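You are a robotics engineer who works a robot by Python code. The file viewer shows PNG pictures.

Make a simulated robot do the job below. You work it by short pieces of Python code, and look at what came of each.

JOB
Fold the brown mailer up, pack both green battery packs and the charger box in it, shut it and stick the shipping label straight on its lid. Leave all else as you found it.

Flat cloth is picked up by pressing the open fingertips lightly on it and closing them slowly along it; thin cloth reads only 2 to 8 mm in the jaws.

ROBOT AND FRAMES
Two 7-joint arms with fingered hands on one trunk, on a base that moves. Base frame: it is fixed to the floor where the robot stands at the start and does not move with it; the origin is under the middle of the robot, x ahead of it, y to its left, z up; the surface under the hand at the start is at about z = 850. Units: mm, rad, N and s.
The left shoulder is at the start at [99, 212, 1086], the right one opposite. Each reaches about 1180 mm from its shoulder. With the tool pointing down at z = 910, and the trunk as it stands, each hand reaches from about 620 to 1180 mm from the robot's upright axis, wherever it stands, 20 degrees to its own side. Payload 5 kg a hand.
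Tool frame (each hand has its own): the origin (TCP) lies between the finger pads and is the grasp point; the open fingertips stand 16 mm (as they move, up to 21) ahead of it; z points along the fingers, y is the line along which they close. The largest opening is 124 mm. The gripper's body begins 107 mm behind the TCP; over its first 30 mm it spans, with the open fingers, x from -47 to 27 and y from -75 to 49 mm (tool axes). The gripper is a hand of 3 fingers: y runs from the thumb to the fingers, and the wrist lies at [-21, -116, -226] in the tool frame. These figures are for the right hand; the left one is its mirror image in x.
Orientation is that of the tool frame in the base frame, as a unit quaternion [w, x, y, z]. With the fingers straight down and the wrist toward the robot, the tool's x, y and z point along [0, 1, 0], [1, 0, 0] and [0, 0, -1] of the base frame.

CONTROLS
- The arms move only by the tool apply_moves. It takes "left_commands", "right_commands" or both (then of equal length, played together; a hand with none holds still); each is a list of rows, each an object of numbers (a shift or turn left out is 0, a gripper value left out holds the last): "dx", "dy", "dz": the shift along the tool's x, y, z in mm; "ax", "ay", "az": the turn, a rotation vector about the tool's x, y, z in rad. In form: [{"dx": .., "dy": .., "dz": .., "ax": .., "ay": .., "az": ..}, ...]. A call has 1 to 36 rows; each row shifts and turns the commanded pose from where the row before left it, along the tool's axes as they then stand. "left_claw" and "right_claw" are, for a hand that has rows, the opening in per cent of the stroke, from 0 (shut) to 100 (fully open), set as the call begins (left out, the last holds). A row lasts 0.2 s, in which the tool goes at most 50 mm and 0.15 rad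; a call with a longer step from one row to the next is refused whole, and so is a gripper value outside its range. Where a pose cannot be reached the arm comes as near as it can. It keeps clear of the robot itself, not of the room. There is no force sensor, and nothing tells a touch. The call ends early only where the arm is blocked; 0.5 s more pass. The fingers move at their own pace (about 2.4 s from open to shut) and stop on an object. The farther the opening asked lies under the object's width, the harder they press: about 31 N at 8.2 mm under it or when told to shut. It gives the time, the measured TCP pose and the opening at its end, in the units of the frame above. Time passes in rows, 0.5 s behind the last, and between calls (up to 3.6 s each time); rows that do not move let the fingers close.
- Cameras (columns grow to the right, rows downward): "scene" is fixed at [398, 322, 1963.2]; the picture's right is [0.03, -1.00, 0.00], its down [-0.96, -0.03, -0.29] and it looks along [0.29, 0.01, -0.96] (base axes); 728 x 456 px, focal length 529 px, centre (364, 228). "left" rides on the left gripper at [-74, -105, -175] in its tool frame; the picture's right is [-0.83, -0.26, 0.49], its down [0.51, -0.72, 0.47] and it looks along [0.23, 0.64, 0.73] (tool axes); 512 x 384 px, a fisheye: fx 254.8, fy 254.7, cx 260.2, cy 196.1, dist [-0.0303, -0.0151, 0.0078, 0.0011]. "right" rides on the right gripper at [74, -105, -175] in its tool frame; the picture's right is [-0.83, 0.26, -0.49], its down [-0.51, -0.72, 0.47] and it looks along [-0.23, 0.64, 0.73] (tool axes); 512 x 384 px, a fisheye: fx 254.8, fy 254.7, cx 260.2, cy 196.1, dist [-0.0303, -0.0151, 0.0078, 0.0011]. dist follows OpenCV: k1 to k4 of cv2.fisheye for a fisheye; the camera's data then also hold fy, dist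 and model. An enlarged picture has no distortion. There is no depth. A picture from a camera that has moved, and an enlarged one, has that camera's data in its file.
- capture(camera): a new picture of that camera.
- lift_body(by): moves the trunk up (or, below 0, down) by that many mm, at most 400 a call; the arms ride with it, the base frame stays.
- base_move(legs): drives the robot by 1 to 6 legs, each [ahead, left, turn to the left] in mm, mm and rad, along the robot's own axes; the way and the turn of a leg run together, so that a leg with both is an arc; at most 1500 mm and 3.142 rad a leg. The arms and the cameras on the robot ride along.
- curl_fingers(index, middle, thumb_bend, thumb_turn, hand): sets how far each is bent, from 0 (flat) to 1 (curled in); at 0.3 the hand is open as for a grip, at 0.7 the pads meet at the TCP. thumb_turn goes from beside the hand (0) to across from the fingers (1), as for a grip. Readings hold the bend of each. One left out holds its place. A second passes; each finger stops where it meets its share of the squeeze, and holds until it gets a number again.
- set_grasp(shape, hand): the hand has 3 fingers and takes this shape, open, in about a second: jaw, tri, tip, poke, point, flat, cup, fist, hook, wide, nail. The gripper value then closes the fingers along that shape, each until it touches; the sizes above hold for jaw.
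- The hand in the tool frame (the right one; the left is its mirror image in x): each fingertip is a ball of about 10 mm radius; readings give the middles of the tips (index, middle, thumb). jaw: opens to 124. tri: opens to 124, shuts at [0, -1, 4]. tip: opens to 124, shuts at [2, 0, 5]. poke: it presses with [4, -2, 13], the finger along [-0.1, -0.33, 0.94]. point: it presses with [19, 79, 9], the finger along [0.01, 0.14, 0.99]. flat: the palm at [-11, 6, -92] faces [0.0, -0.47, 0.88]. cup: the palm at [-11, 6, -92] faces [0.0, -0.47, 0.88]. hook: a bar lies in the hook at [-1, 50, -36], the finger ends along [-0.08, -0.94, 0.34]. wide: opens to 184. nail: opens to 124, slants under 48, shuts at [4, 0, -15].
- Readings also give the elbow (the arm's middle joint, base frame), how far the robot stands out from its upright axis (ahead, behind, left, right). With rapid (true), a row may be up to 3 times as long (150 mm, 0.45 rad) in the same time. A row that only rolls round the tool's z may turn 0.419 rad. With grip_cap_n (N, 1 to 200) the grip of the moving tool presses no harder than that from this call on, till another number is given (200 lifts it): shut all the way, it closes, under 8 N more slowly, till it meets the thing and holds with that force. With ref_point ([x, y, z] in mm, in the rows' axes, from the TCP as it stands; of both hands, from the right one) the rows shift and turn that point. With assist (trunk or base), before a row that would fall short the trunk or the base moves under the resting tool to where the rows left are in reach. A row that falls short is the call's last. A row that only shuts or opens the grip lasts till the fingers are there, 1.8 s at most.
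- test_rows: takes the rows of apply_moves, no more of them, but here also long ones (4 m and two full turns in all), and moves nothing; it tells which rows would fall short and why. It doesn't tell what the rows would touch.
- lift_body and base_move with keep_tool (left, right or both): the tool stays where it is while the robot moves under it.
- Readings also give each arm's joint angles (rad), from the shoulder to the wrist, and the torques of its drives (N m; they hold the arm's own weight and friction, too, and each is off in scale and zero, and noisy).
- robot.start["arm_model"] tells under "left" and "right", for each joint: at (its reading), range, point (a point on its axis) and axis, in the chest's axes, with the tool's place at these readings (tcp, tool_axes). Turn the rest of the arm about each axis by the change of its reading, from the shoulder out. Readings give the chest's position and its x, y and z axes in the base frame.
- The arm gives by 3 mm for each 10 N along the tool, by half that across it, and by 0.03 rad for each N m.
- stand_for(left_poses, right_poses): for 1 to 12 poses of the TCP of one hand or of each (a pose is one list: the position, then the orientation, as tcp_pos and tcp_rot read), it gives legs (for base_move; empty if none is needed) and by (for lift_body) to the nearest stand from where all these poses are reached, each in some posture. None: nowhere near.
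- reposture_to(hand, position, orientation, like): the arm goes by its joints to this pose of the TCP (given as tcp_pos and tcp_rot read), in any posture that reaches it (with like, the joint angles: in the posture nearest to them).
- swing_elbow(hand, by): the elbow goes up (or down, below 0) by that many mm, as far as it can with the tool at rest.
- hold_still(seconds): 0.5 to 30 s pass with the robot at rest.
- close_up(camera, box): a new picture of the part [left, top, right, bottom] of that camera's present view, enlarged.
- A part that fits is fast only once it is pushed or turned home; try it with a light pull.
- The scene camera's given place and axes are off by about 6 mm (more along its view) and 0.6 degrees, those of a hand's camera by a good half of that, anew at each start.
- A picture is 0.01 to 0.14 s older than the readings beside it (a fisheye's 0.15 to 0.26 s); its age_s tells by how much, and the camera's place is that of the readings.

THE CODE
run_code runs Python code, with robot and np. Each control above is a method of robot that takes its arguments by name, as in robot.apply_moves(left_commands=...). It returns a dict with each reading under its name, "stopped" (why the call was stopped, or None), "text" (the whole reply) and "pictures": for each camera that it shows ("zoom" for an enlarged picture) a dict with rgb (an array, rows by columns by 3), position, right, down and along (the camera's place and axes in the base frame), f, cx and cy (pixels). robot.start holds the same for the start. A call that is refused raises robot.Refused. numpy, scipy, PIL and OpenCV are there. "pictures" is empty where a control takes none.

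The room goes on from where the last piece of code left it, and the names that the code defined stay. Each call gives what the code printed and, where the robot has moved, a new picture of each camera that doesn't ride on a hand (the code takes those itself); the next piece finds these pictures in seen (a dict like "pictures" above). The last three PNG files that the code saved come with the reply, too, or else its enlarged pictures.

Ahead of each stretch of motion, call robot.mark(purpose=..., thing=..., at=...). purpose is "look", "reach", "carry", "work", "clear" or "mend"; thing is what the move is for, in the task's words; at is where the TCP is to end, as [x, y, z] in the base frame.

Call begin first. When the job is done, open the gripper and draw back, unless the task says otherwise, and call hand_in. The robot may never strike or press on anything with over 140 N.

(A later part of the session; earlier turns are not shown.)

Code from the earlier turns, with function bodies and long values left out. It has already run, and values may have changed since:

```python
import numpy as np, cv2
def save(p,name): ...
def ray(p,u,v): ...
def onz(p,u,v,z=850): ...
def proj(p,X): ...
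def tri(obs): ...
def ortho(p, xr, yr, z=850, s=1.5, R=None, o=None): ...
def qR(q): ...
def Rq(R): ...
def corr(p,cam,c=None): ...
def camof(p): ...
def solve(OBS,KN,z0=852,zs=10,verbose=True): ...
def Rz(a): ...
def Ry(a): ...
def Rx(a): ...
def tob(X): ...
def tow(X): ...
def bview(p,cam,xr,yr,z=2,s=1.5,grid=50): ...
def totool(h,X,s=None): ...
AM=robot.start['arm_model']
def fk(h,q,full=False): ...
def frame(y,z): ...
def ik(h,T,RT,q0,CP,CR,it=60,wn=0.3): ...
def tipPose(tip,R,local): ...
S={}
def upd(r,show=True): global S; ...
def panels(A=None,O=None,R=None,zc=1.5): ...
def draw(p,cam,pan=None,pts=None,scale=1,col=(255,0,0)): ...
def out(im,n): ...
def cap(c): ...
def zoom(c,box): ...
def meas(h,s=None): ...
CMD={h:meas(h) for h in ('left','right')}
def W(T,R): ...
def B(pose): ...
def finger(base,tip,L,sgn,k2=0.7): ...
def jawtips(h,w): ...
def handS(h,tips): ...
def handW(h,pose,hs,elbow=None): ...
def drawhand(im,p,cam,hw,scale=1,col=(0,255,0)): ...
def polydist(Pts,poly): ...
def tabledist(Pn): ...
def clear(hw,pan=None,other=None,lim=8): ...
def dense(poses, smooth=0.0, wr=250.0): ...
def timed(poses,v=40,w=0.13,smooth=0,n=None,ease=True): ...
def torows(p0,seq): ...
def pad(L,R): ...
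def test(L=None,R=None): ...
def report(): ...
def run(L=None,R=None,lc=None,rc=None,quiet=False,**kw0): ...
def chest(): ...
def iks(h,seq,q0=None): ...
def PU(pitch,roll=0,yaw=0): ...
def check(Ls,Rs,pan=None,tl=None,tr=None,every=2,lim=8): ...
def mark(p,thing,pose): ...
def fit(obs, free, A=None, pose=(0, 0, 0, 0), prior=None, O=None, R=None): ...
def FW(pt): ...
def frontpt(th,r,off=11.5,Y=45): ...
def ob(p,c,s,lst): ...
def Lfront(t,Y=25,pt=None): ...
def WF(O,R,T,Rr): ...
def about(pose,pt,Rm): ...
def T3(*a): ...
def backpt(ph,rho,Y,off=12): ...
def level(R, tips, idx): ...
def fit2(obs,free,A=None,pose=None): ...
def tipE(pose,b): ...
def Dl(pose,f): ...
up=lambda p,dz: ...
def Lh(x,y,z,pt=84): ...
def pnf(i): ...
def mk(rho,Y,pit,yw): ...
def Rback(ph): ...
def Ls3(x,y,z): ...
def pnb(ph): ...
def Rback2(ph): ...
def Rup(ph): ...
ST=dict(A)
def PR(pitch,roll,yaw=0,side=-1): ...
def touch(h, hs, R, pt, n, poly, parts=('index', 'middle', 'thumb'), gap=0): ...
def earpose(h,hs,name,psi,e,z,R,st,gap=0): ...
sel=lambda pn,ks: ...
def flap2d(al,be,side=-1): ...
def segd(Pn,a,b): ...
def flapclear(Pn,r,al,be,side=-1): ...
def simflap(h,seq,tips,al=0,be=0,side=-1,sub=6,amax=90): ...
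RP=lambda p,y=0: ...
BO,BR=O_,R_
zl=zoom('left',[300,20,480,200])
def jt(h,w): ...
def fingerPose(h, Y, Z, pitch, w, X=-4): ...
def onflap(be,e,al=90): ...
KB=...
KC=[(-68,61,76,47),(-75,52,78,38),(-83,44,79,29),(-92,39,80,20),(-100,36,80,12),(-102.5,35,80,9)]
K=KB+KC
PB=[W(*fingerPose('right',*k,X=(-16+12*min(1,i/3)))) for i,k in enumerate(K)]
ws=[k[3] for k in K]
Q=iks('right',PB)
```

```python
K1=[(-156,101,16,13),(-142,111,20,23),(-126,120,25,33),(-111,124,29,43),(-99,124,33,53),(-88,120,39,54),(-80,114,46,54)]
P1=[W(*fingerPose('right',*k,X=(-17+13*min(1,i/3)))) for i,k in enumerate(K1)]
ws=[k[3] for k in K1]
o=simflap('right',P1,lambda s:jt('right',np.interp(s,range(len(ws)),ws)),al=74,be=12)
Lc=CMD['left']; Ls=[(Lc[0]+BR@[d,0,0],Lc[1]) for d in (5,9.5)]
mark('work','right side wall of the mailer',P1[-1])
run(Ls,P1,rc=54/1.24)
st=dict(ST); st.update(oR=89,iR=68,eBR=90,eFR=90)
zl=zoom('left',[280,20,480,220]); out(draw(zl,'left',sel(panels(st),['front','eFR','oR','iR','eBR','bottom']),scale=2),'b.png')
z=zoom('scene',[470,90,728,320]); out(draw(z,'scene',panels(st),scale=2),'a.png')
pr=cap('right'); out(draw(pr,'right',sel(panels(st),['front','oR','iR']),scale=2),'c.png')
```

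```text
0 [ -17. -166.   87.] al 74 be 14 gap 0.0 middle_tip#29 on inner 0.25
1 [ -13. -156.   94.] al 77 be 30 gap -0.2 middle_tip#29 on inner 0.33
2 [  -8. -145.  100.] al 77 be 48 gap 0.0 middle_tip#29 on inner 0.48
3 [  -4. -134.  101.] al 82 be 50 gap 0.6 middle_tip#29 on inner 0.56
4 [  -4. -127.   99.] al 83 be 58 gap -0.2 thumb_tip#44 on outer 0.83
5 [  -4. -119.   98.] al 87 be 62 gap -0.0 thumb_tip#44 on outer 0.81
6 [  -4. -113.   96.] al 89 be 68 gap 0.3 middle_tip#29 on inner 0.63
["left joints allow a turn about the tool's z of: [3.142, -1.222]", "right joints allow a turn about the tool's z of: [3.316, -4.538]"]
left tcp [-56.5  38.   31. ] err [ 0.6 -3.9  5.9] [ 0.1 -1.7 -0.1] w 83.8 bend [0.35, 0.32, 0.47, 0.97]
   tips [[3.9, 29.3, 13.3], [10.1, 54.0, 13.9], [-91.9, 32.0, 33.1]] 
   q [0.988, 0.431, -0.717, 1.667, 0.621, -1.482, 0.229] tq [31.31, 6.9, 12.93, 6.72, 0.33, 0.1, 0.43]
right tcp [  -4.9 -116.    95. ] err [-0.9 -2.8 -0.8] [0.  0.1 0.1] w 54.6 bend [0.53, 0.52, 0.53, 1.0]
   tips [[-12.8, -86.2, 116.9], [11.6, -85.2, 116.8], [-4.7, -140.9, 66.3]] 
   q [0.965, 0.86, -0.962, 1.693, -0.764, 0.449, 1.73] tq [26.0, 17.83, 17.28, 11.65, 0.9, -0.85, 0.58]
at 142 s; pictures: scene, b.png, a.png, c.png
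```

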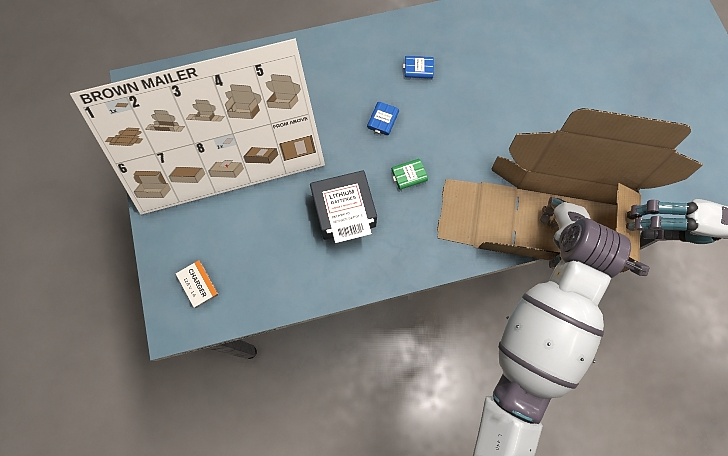

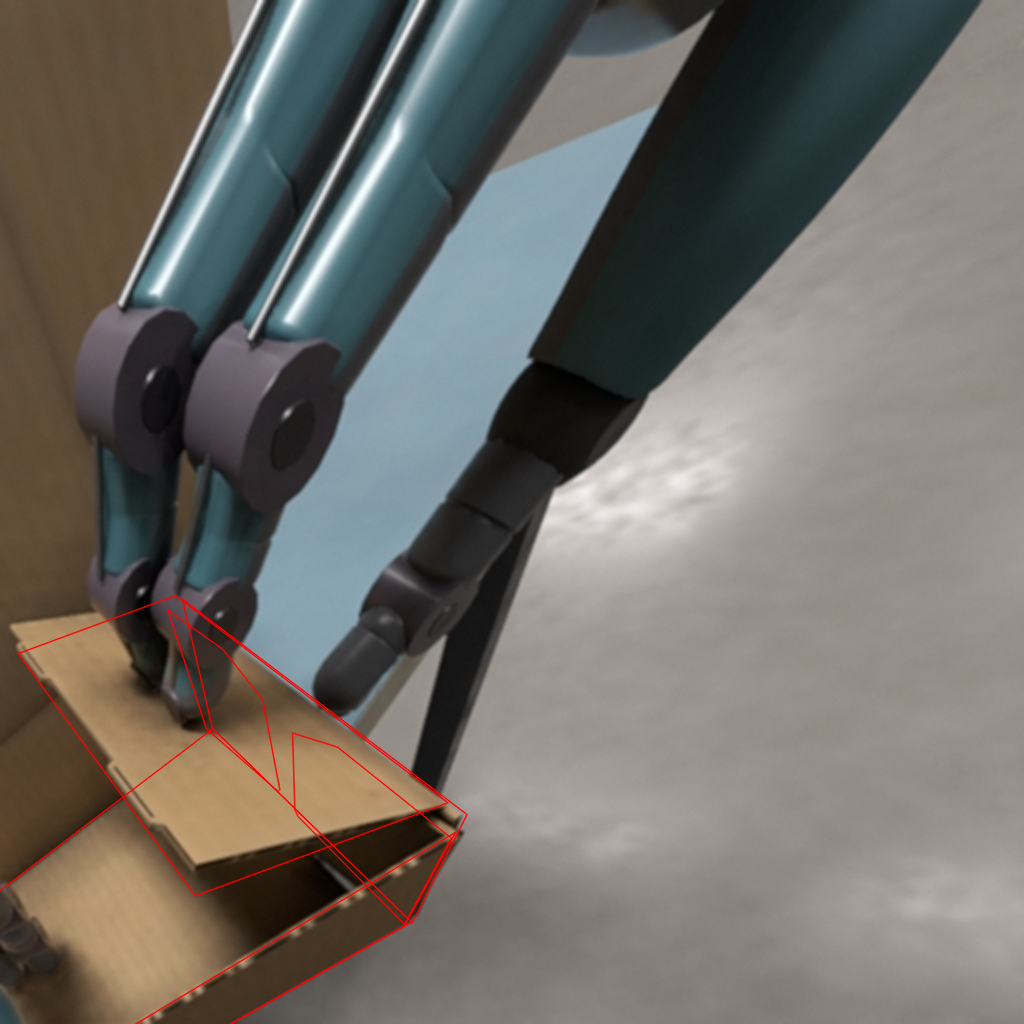

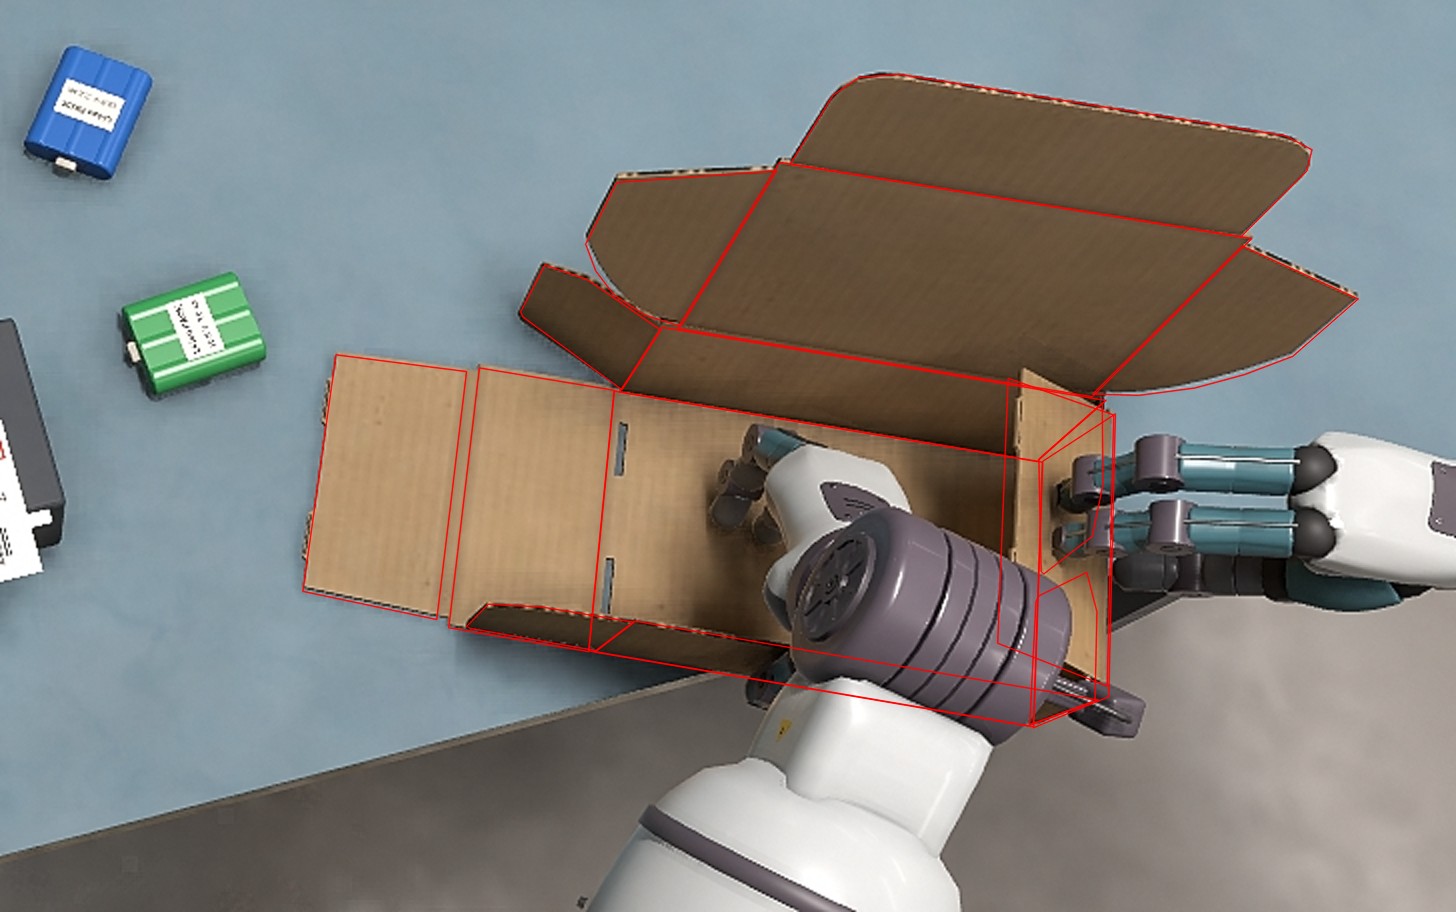

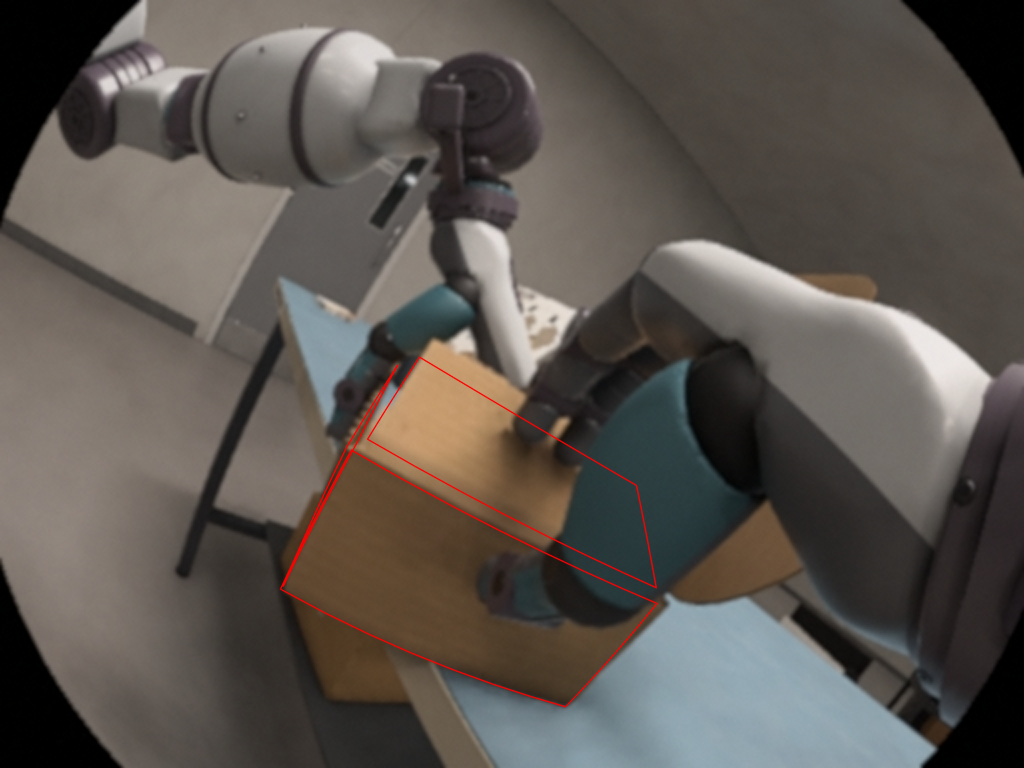

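```python
print(S['right_fingertips'])
def jt(h,w):
    m=1 if h=='right' else -1
    return np.array([[8.3*m,w/2+9.5,4.5],[-16*m,w/2+9.5,5],[0,-w/2-9,3]])
K2=[(-73,105,53,54),(-67,94,60,54),(-63,83,67,54),(-62,72,73,54)]
P2=[W(*fingerPose('right',*k,X=-3)) for k in K2]
o=simflap('right',P2,jt('right',54),al=90,be=72)
run(None,P2)
st=dict(ST); st.update(oR=89,iR=116,eBR=90,eFR=90)
zl=zoom('left',[280,40,480,240]); out(draw(zl,'left',sel(panels(st),['front','oR','iR','bottom']),scale=2),'b.png')
z=zoom('scene',[560,150,728,290]); out(draw(z,'scene',None,scale=2),'a.png')
```

```text
[[7.9, 36.6, 4.9], [-16.5, 37.3, 5.7], [-0.2, -37.9, 3.3]]
0 [  -3. -105.   87.] al 90 be 78 gap -0.5 thumb_tip#44 on outer 0.80
1 [  -3. -101.   80.] al 90 be 90 gap -1.8 thumb_tip#44 on outer 0.75
2 [ -3. -98.  73.] al 90 be 102 gap -2.1 thumb_tip#44 on outer 0.71
3 [ -3. -98.  66.] al 90 be 114 gap -0.7 thumb_tip#44 on outer 0.66
["right joints allow a turn about the tool's z of: [0.0, -6.283]"]
left tcp [-56.3  38.1  31. ] err [ 0.8 -3.8  5.9] [ 0.  -1.8 -0.1] w 86.8 bend [0.35, 0.33, 0.5, 0.97]
   tips [[4.1, 29.4, 13.4], [10.3, 54.1, 14.0], [-94.2, 32.2, 38.3]] 
   q [0.988, 0.431, -0.717, 1.665, 0.621, -1.48, 0.227] tq [31.17, 6.8, 13.74, 6.69, 0.31, -0.33, 0.47]
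right tcp [ -3.5 -99.5  65.9] err [-0.5 -1.2  0. ] [ 0.3 -0.2 -0.2] w 54.7 bend [0.53, 0.52, 0.53, 1.0]
   tips [[-11.3, -63.1, 72.1], [11.4, -62.6, 72.1], [-3.4, -134.7, 51.5]] 
   q [1.576, 0.84, -1.663, 1.698, -1.353, 0.393, 2.585] tq [30.63, 4.29, 18.74, 2.99, 0.32, -1.89, 0.49]
at 143 s; pictures: scene, b.png, a.png
```

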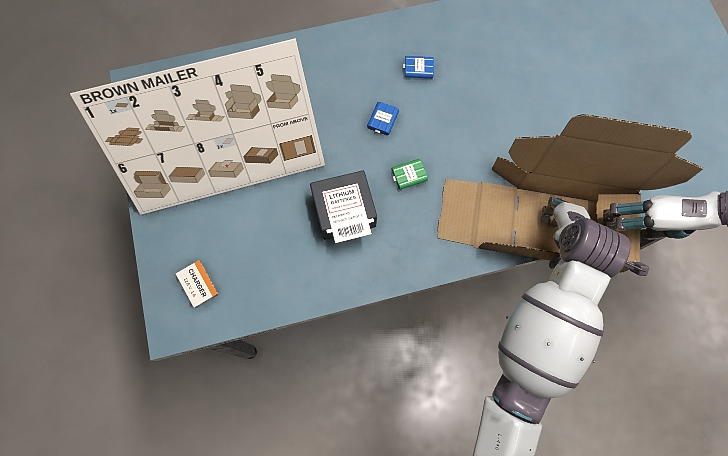

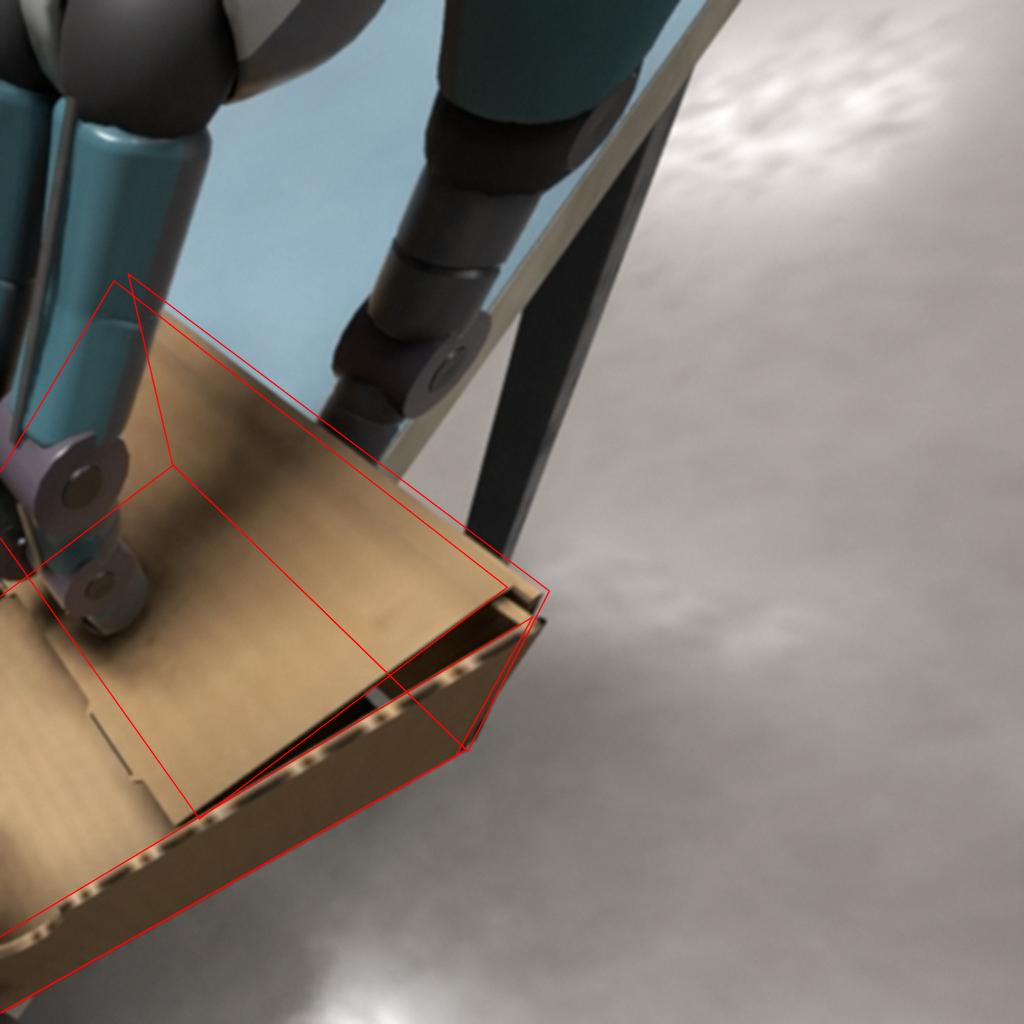

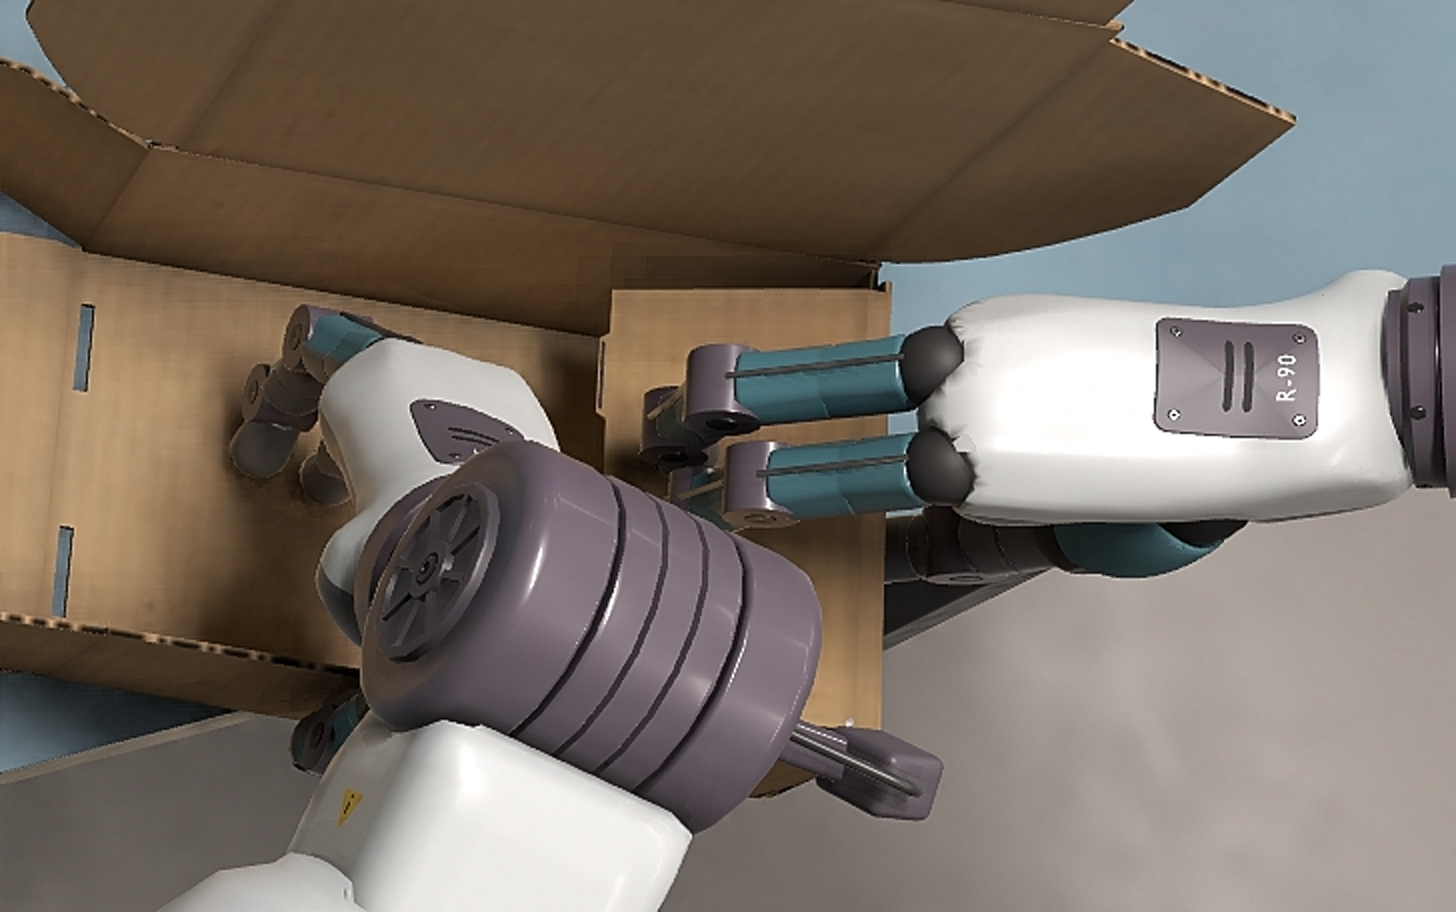

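```python
K3=[(-67,62,74,47),(-74,53,75,38),(-82,45,75,29),(-90,39,75,20),(-98,35,75,13),(-102.5,33,75,9),(-102.5,32,75,9),(-102.5,31,75,9)]
P3=[W(*fingerPose('right',*k,X=-3)) for k in K3]
r=run(None,P3,rc=0); print(r['text'])
st=dict(ST); st.update(oR=90,iR=180,eBR=90,eFR=90,back=90)
zl=zoom('left',[300,90,450,220]); out(draw(zl,'left',None,scale=2),'b.png')
z=zoom('scene',[560,150,728,290]); out(draw(z,'scene',None,scale=2),'a.png')
```

```text
["right joints allow a turn about the tool's z of: [0.0, -6.283]"]
left tcp [-56.1  38.3  31. ] err [ 1.  -3.5  5.9] [-0.1 -1.7 -0.1] w 86.8 bend [0.35, 0.33, 0.5, 0.97]
   tips [[4.3, 29.6, 13.3], [10.4, 54.3, 13.9], [-94.0, 32.5, 38.4]] 
   q [0.988, 0.431, -0.717, 1.665, 0.623, -1.48, 0.227] tq [31.45, 7.6, 13.93, 6.43, 0.03, -0.24, 0.34]
right tcp [  -2.5 -117.4   32.3] err [ 0.5 -0.2  0.3] [ 0.1  0.1 -0.1] w 31.3 bend [0.61, 0.61, 0.63, 1.0]
   tips [[-11.1, -93.0, 34.3], [12.8, -92.4, 35.0], [-3.9, -132.3, 26.7]] 
   q [1.541, 0.846, -1.672, 1.679, -1.353, 0.398, 2.55] tq [28.99, 8.86, 16.86, 3.05, 0.25, -0.94, 0.44]
time_s: 145.2
left_tcp_pos: [695.7, -83.0, 881.0]
left_tcp_rot: [-0.09, 0.759, 0.643, -0.045]
left_gripper_width: 86.8
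left_shape: fingers
left_bend: [0.35, 0.33, 0.5, 0.97]
left_fingertips: [[-7.9, 62.8, 5.2], [16.9, 68.3, 4.7], [-6.5, -38.5, -0.2]]
left_joint angles: [0.988, 0.431, -0.717, 1.665, 0.623, -1.48, 0.227]
left_joint torques: [31.45, 7.6, 13.93, 6.43, 0.03, -0.24, 0.34]
left_elbow: [233.7, 91.6, 1002.9]
right_tcp_pos: [726.5, -244.8, 882.3]
right_tcp_rot: [0.009, 0.072, 0.989, 0.131]
right_gripper_width: 31.3
right_shape: jaw
right_bend: [0.61, 0.61, 0.63, 1.0]
right_fingertips: [[8.6, 24.1, 4.4], [-15.3, 24.9, 3.9], [1.3, -15.8, 1.5]]
right_joint angles: [1.541, 0.846, -1.672, 1.679, -1.353, 0.398, 2.55]
right_joint torques: [28.99, 8.86, 16.86, 3.05, 0.25, -0.94, 0.44]
right_elbow: [540.9, -792.0, 1216.6]
right joints allow a turn about the tool's z of: [0.0, -6.283]
trunk travel left (down, up): [-514.0, 50.0]
robot x, y, heading: [26.2, -384.6, 0.309]
stands out: [836.0, 260.0, 484.0, 630.0]
chest position: [43.8, -377.3, 1335.6]
chest axes: [[0.9099, 0.2922, -0.2945], [-0.3059, 0.9521, -0.0004], [0.2803, 0.0905, 0.9556]]
at 145 s; pictures: scene, b.png, a.png
```

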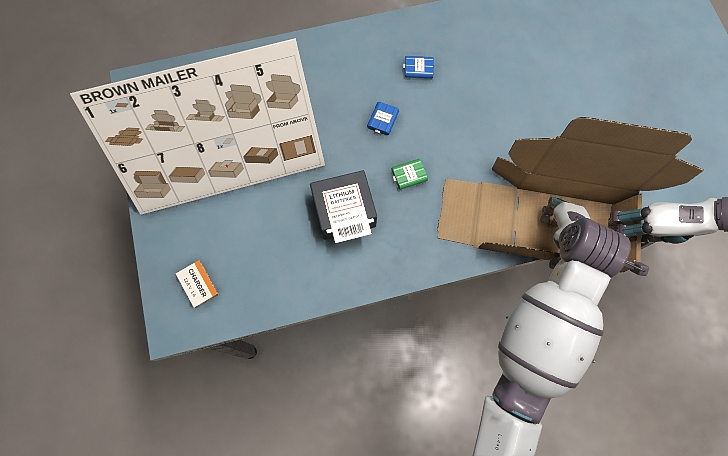

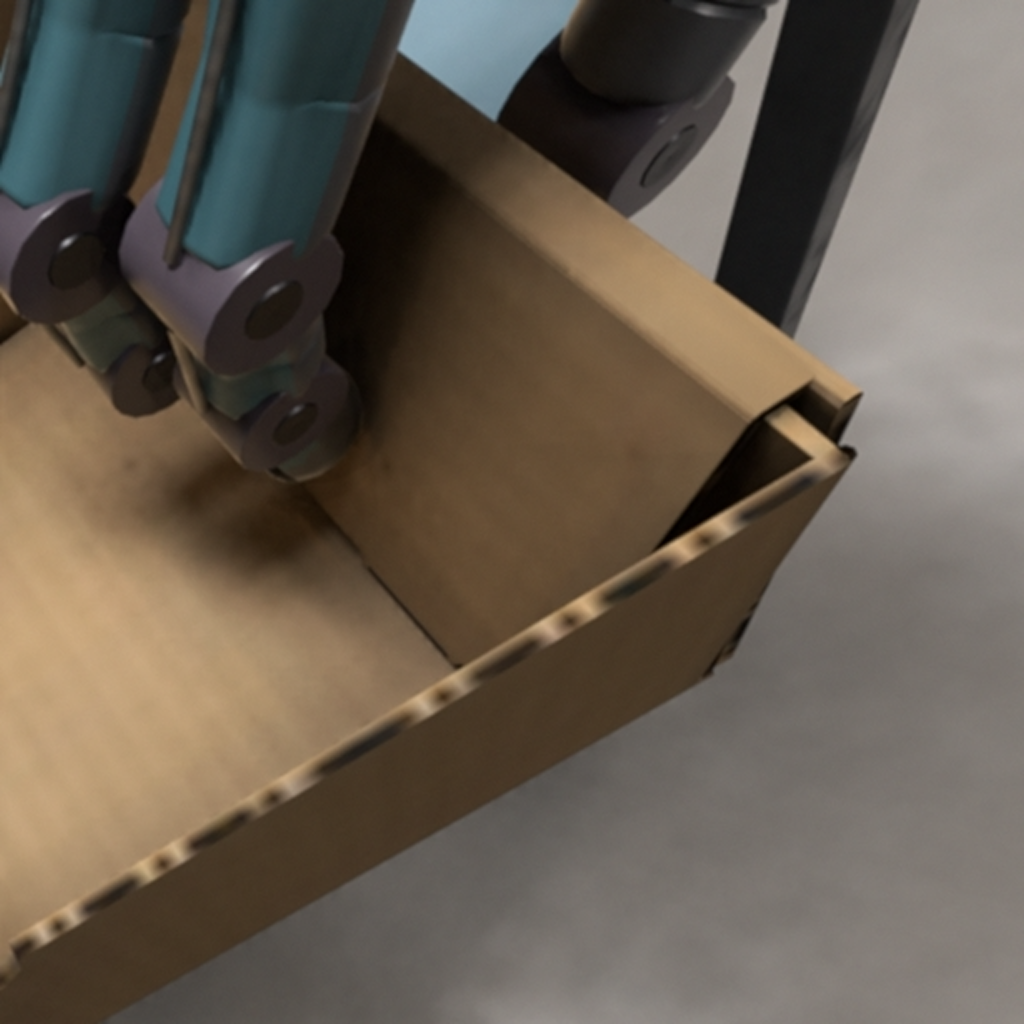

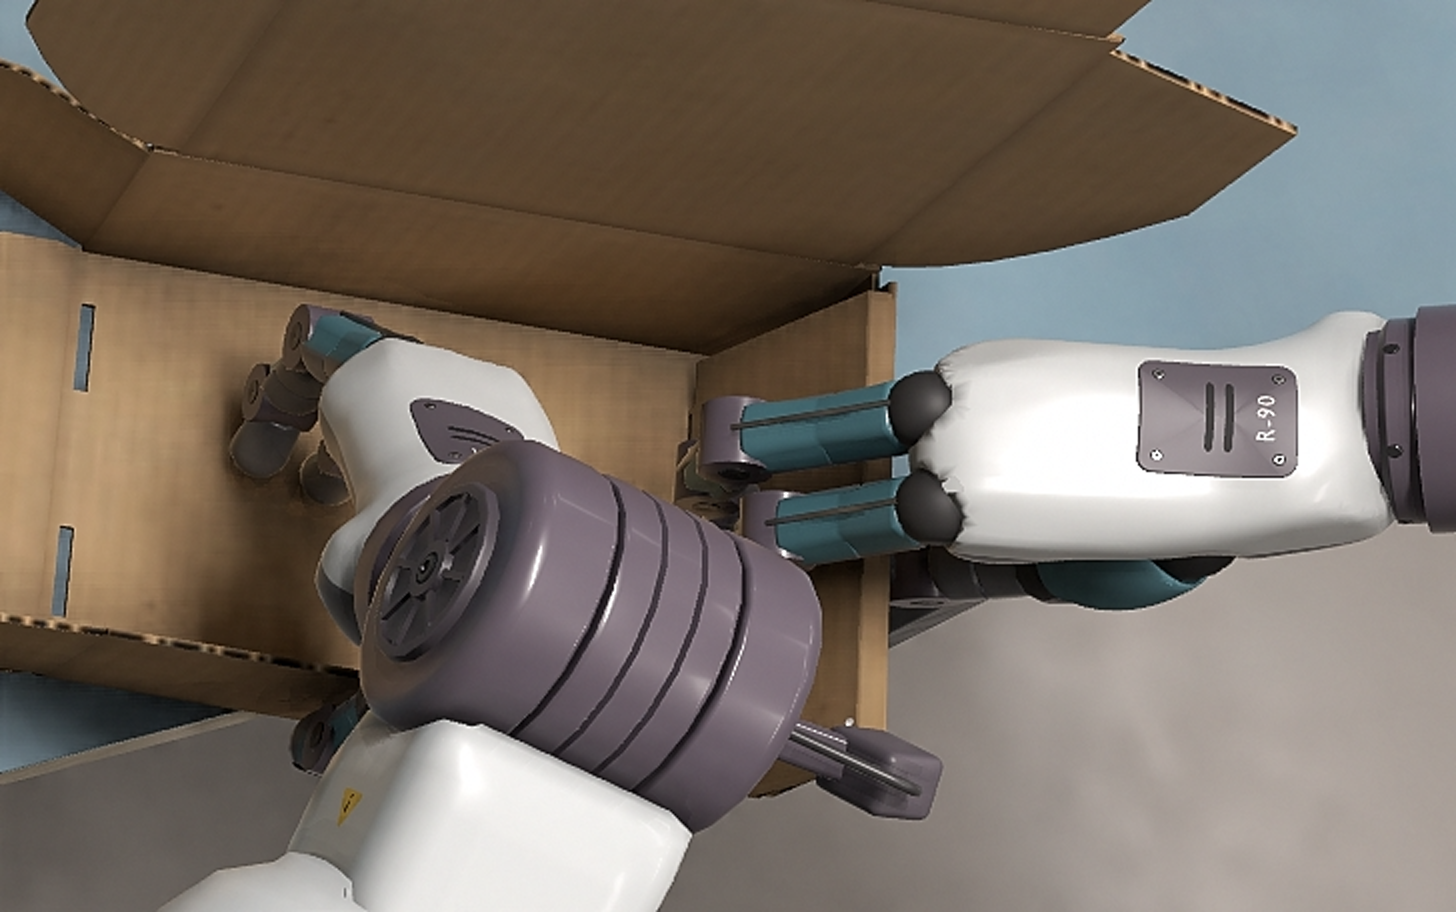

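```python
r=robot.capture(camera='right'); print({k:v for k,v in r.items() if k.startswith('right')})
pr=r['pictures']['right']; out(draw(pr,'right',None,scale=2),'c.png')
zl=zoom('left',[330,110,440,200]); out(draw(zl,'left',sel(panels({**st,'iR':168}),['iR','oR']),scale=2),'b.png')
```

```text
{}
at 145 s; pictures: c.png, b.png
```

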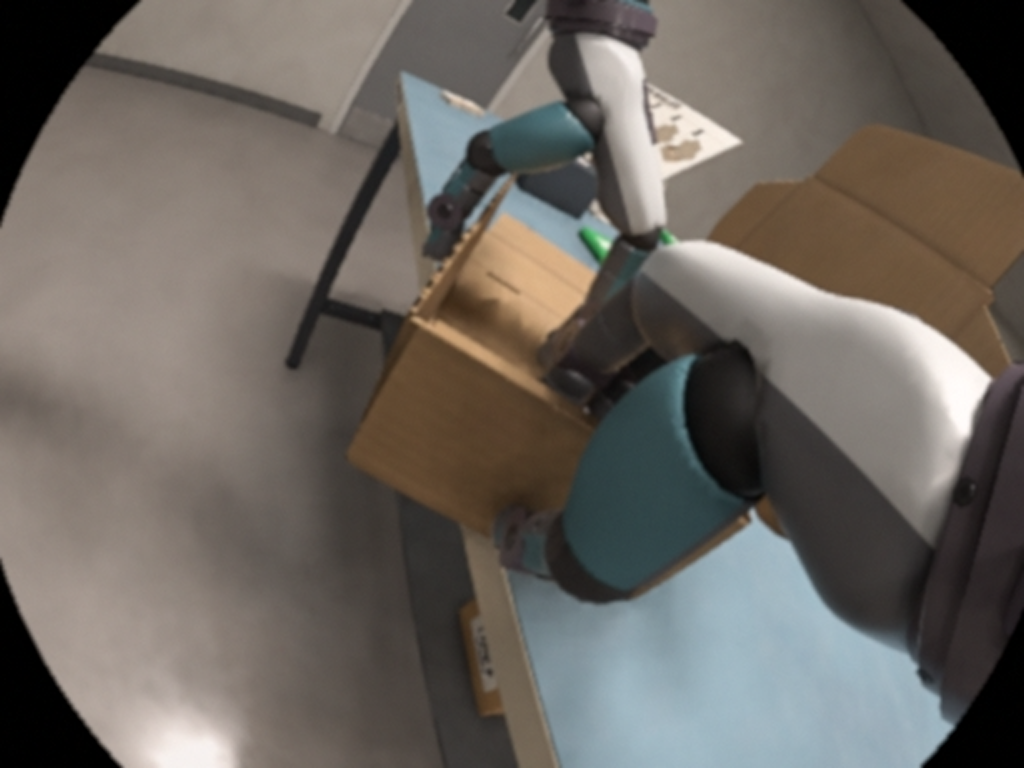

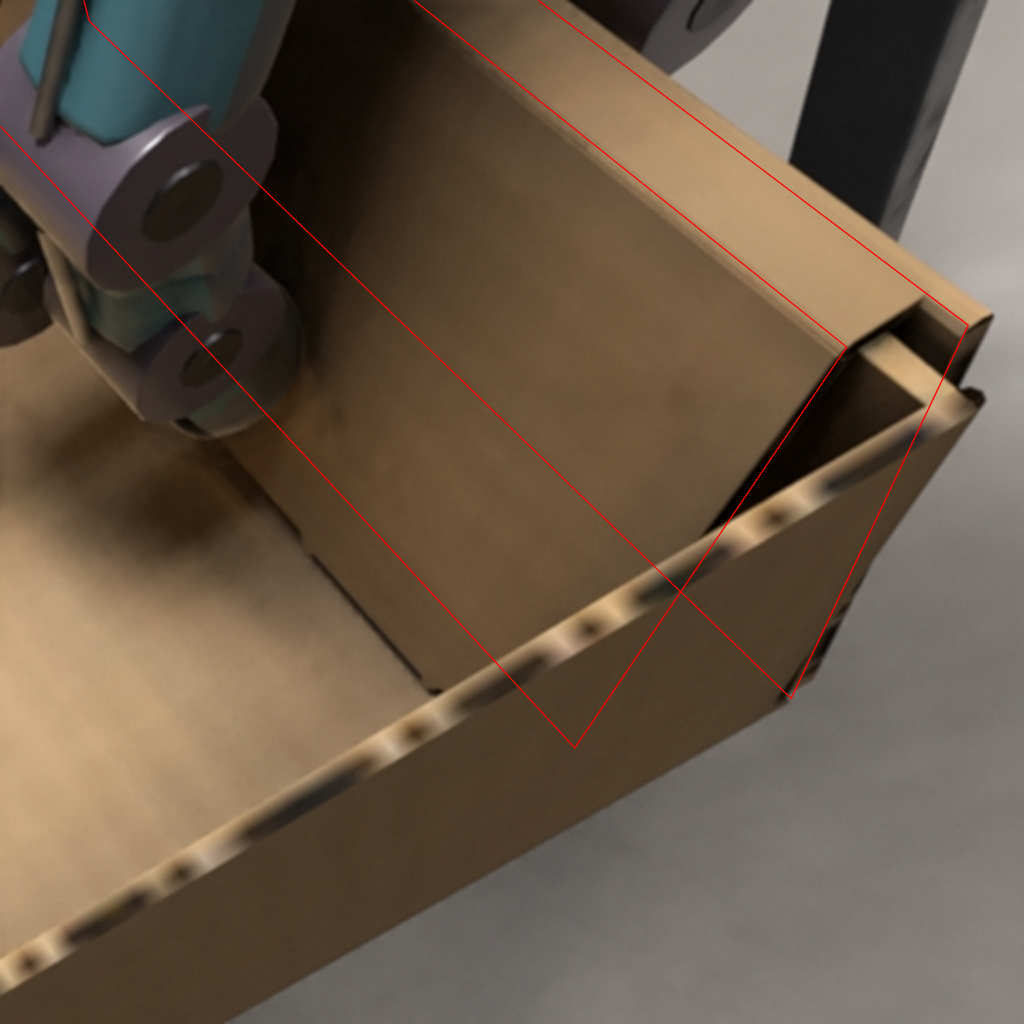

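```python
P4=[W(*fingerPose('right',-102.5,zz,75,9,X=-3)) for zz in (33,35,35,35)]
r=run(None,P4,rc=0)
zl=zoom('left',[330,110,440,200]); out(draw(zl,'left',sel(panels({**st,'iR':180}),['iR','oR']),scale=2),'b.png')
z=zoom('scene',[560,150,728,290]); out(draw(z,'scene',None,scale=2),'a.png')
```

```text
["right joints allow a turn about the tool's z of: [0.0, -6.283]"]
left tcp [-55.   40.1  29.2] err [ 2.1 -1.8  4.1] [-0.1 -1.7 -0.1] w 86.9 bend [0.35, 0.33, 0.5, 0.97]
   tips [[5.9, 31.5, 11.5], [10.8, 55.3, 13.3], [-92.9, 34.2, 36.6]] 
   q [0.988, 0.431, -0.717, 1.665, 0.623, -1.48, 0.225] tq [32.34, 6.72, 13.42, 5.85, 0.02, -0.29, 0.37]
right tcp [  -2.  -116.8   34.5] err [ 1.   0.5 -1.5] [-0.   0.1 -0.1] w 21.4 bend [0.63, 0.63, 0.64, 1.0]
   tips [[-10.9, -95.0, 35.4], [14.5, -94.0, 36.7], [-3.0, -130.8, 29.3]] 
   q [1.548, 0.846, -1.674, 1.682, -1.356, 0.4, 2.557] tq [31.11, 8.72, 20.35, 3.79, 0.52, -1.9, 0.48]
at 147 s; pictures: scene, b.png, a.png
```

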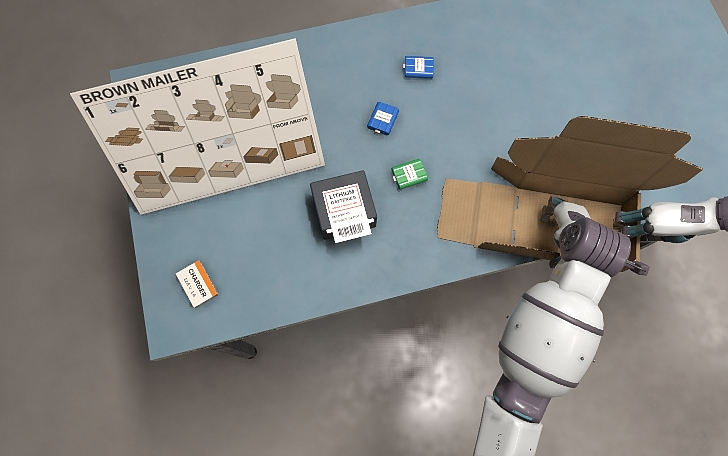

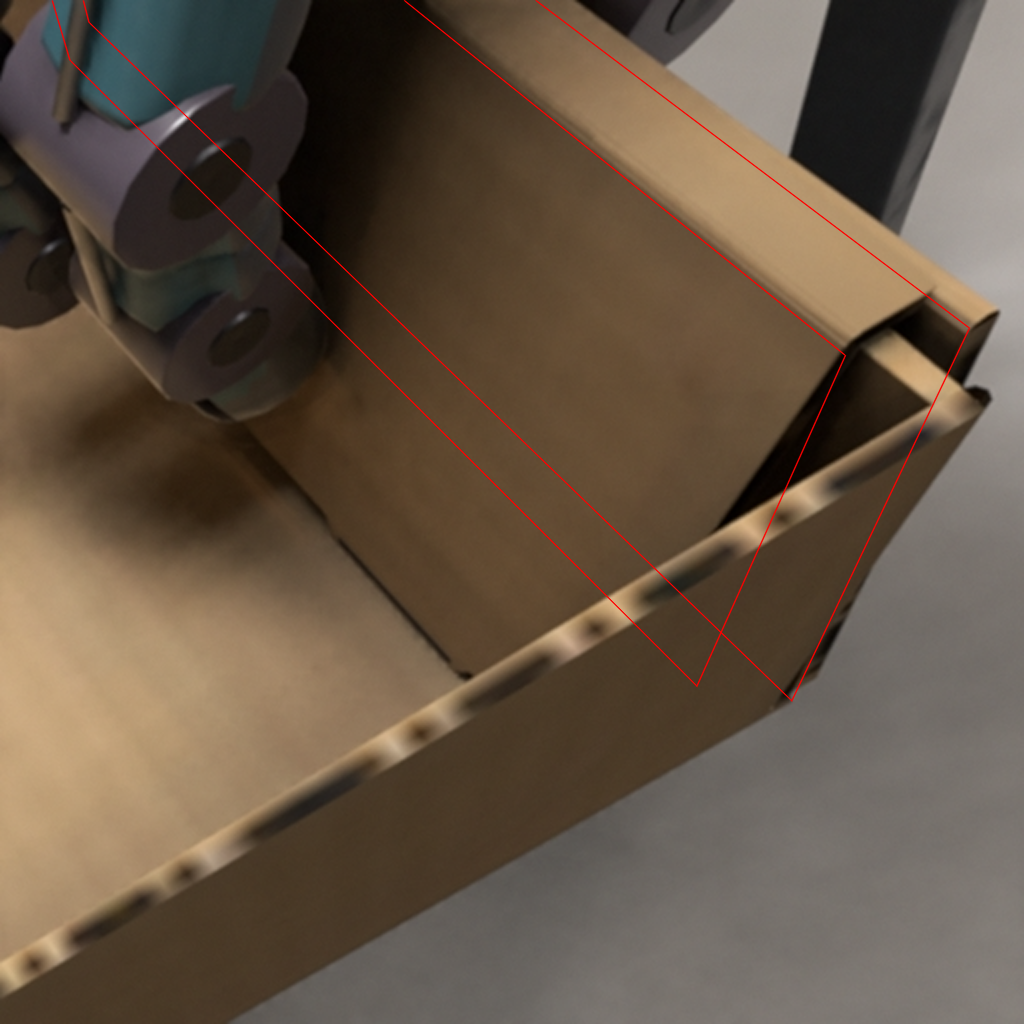

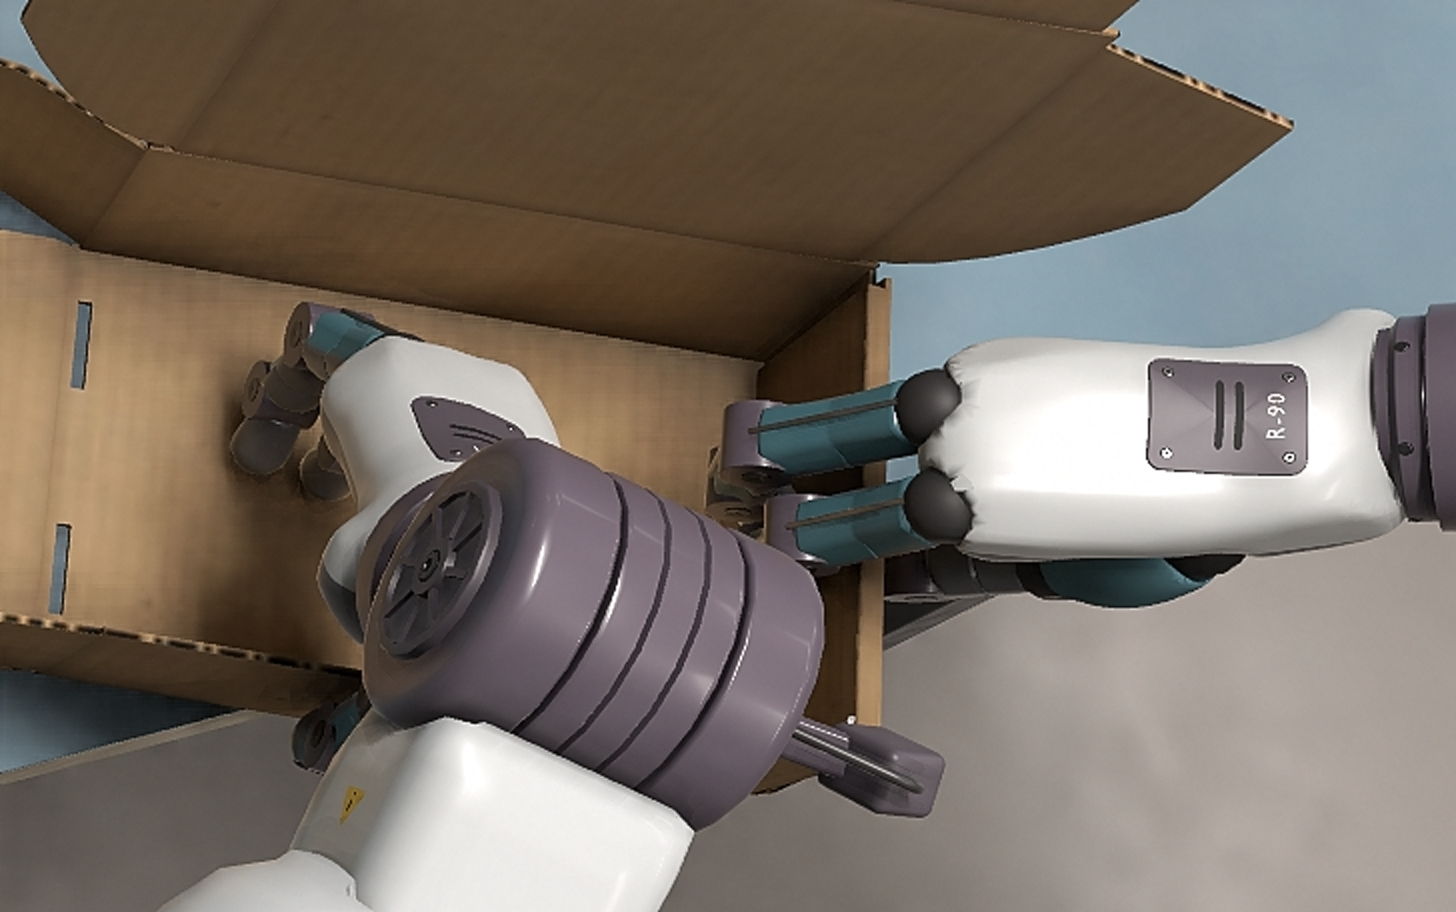

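```python
r=upd(robot.hold_still(seconds=1.0)); print(r['text'].split('\n')[-3:],[l for l in r['text'].split('\n') if 'click' in l.lower()]); report()
zl=zoom('left',[330,110,440,200]); out(draw(zl,'left',sel(panels({**st,'iR':180}),['iR','oR']),scale=2),'b.png')
z=zoom('scene',[560,150,728,290]); out(draw(z,'scene',None,scale=2),'a.png')
```

```text
['stands out: [837.0, 260.0, 484.0, 632.0]', 'chest position: [43.9, -378.3, 1335.7]', 'chest axes: [[0.9097, 0.2922, -0.2949], [-0.3057, 0.9521, 0.0002], [0.2809, 0.0899, 0.9555]]'] []
left tcp [-54.6  40.   29.1] err [ 2.5 -1.8  4. ] [ 0.1 -1.7 -0.1] w 87.4 bend [0.35, 0.32, 0.5, 0.97]
   tips [[7.7, 32.0, 10.7], [11.0, 56.0, 12.5], [-92.5, 34.2, 36.5]] 
   q [0.988, 0.431, -0.717, 1.665, 0.621, -1.48, 0.229] tq [30.78, 6.89, 13.07, 6.71, 0.24, -0.32, 0.35]
right tcp [  -1.8 -118.6   34.3] err [ 1.2 -1.4 -1.7] [-0.  -0.1 -0.1] w 11.1 bend [0.69, 0.68, 0.67, 1.0]
   tips [[-11.4, -105.1, 33.6], [14.8, -104.6, 34.7], [-3.2, -128.1, 29.7]] 
   q [1.548, 0.848, -1.676, 1.682, -1.358, 0.401, 2.559] tq [32.82, 0.48, 23.05, 6.52, 0.91, -3.58, 0.66]
at 148 s; pictures: scene, b.png, a.png
```

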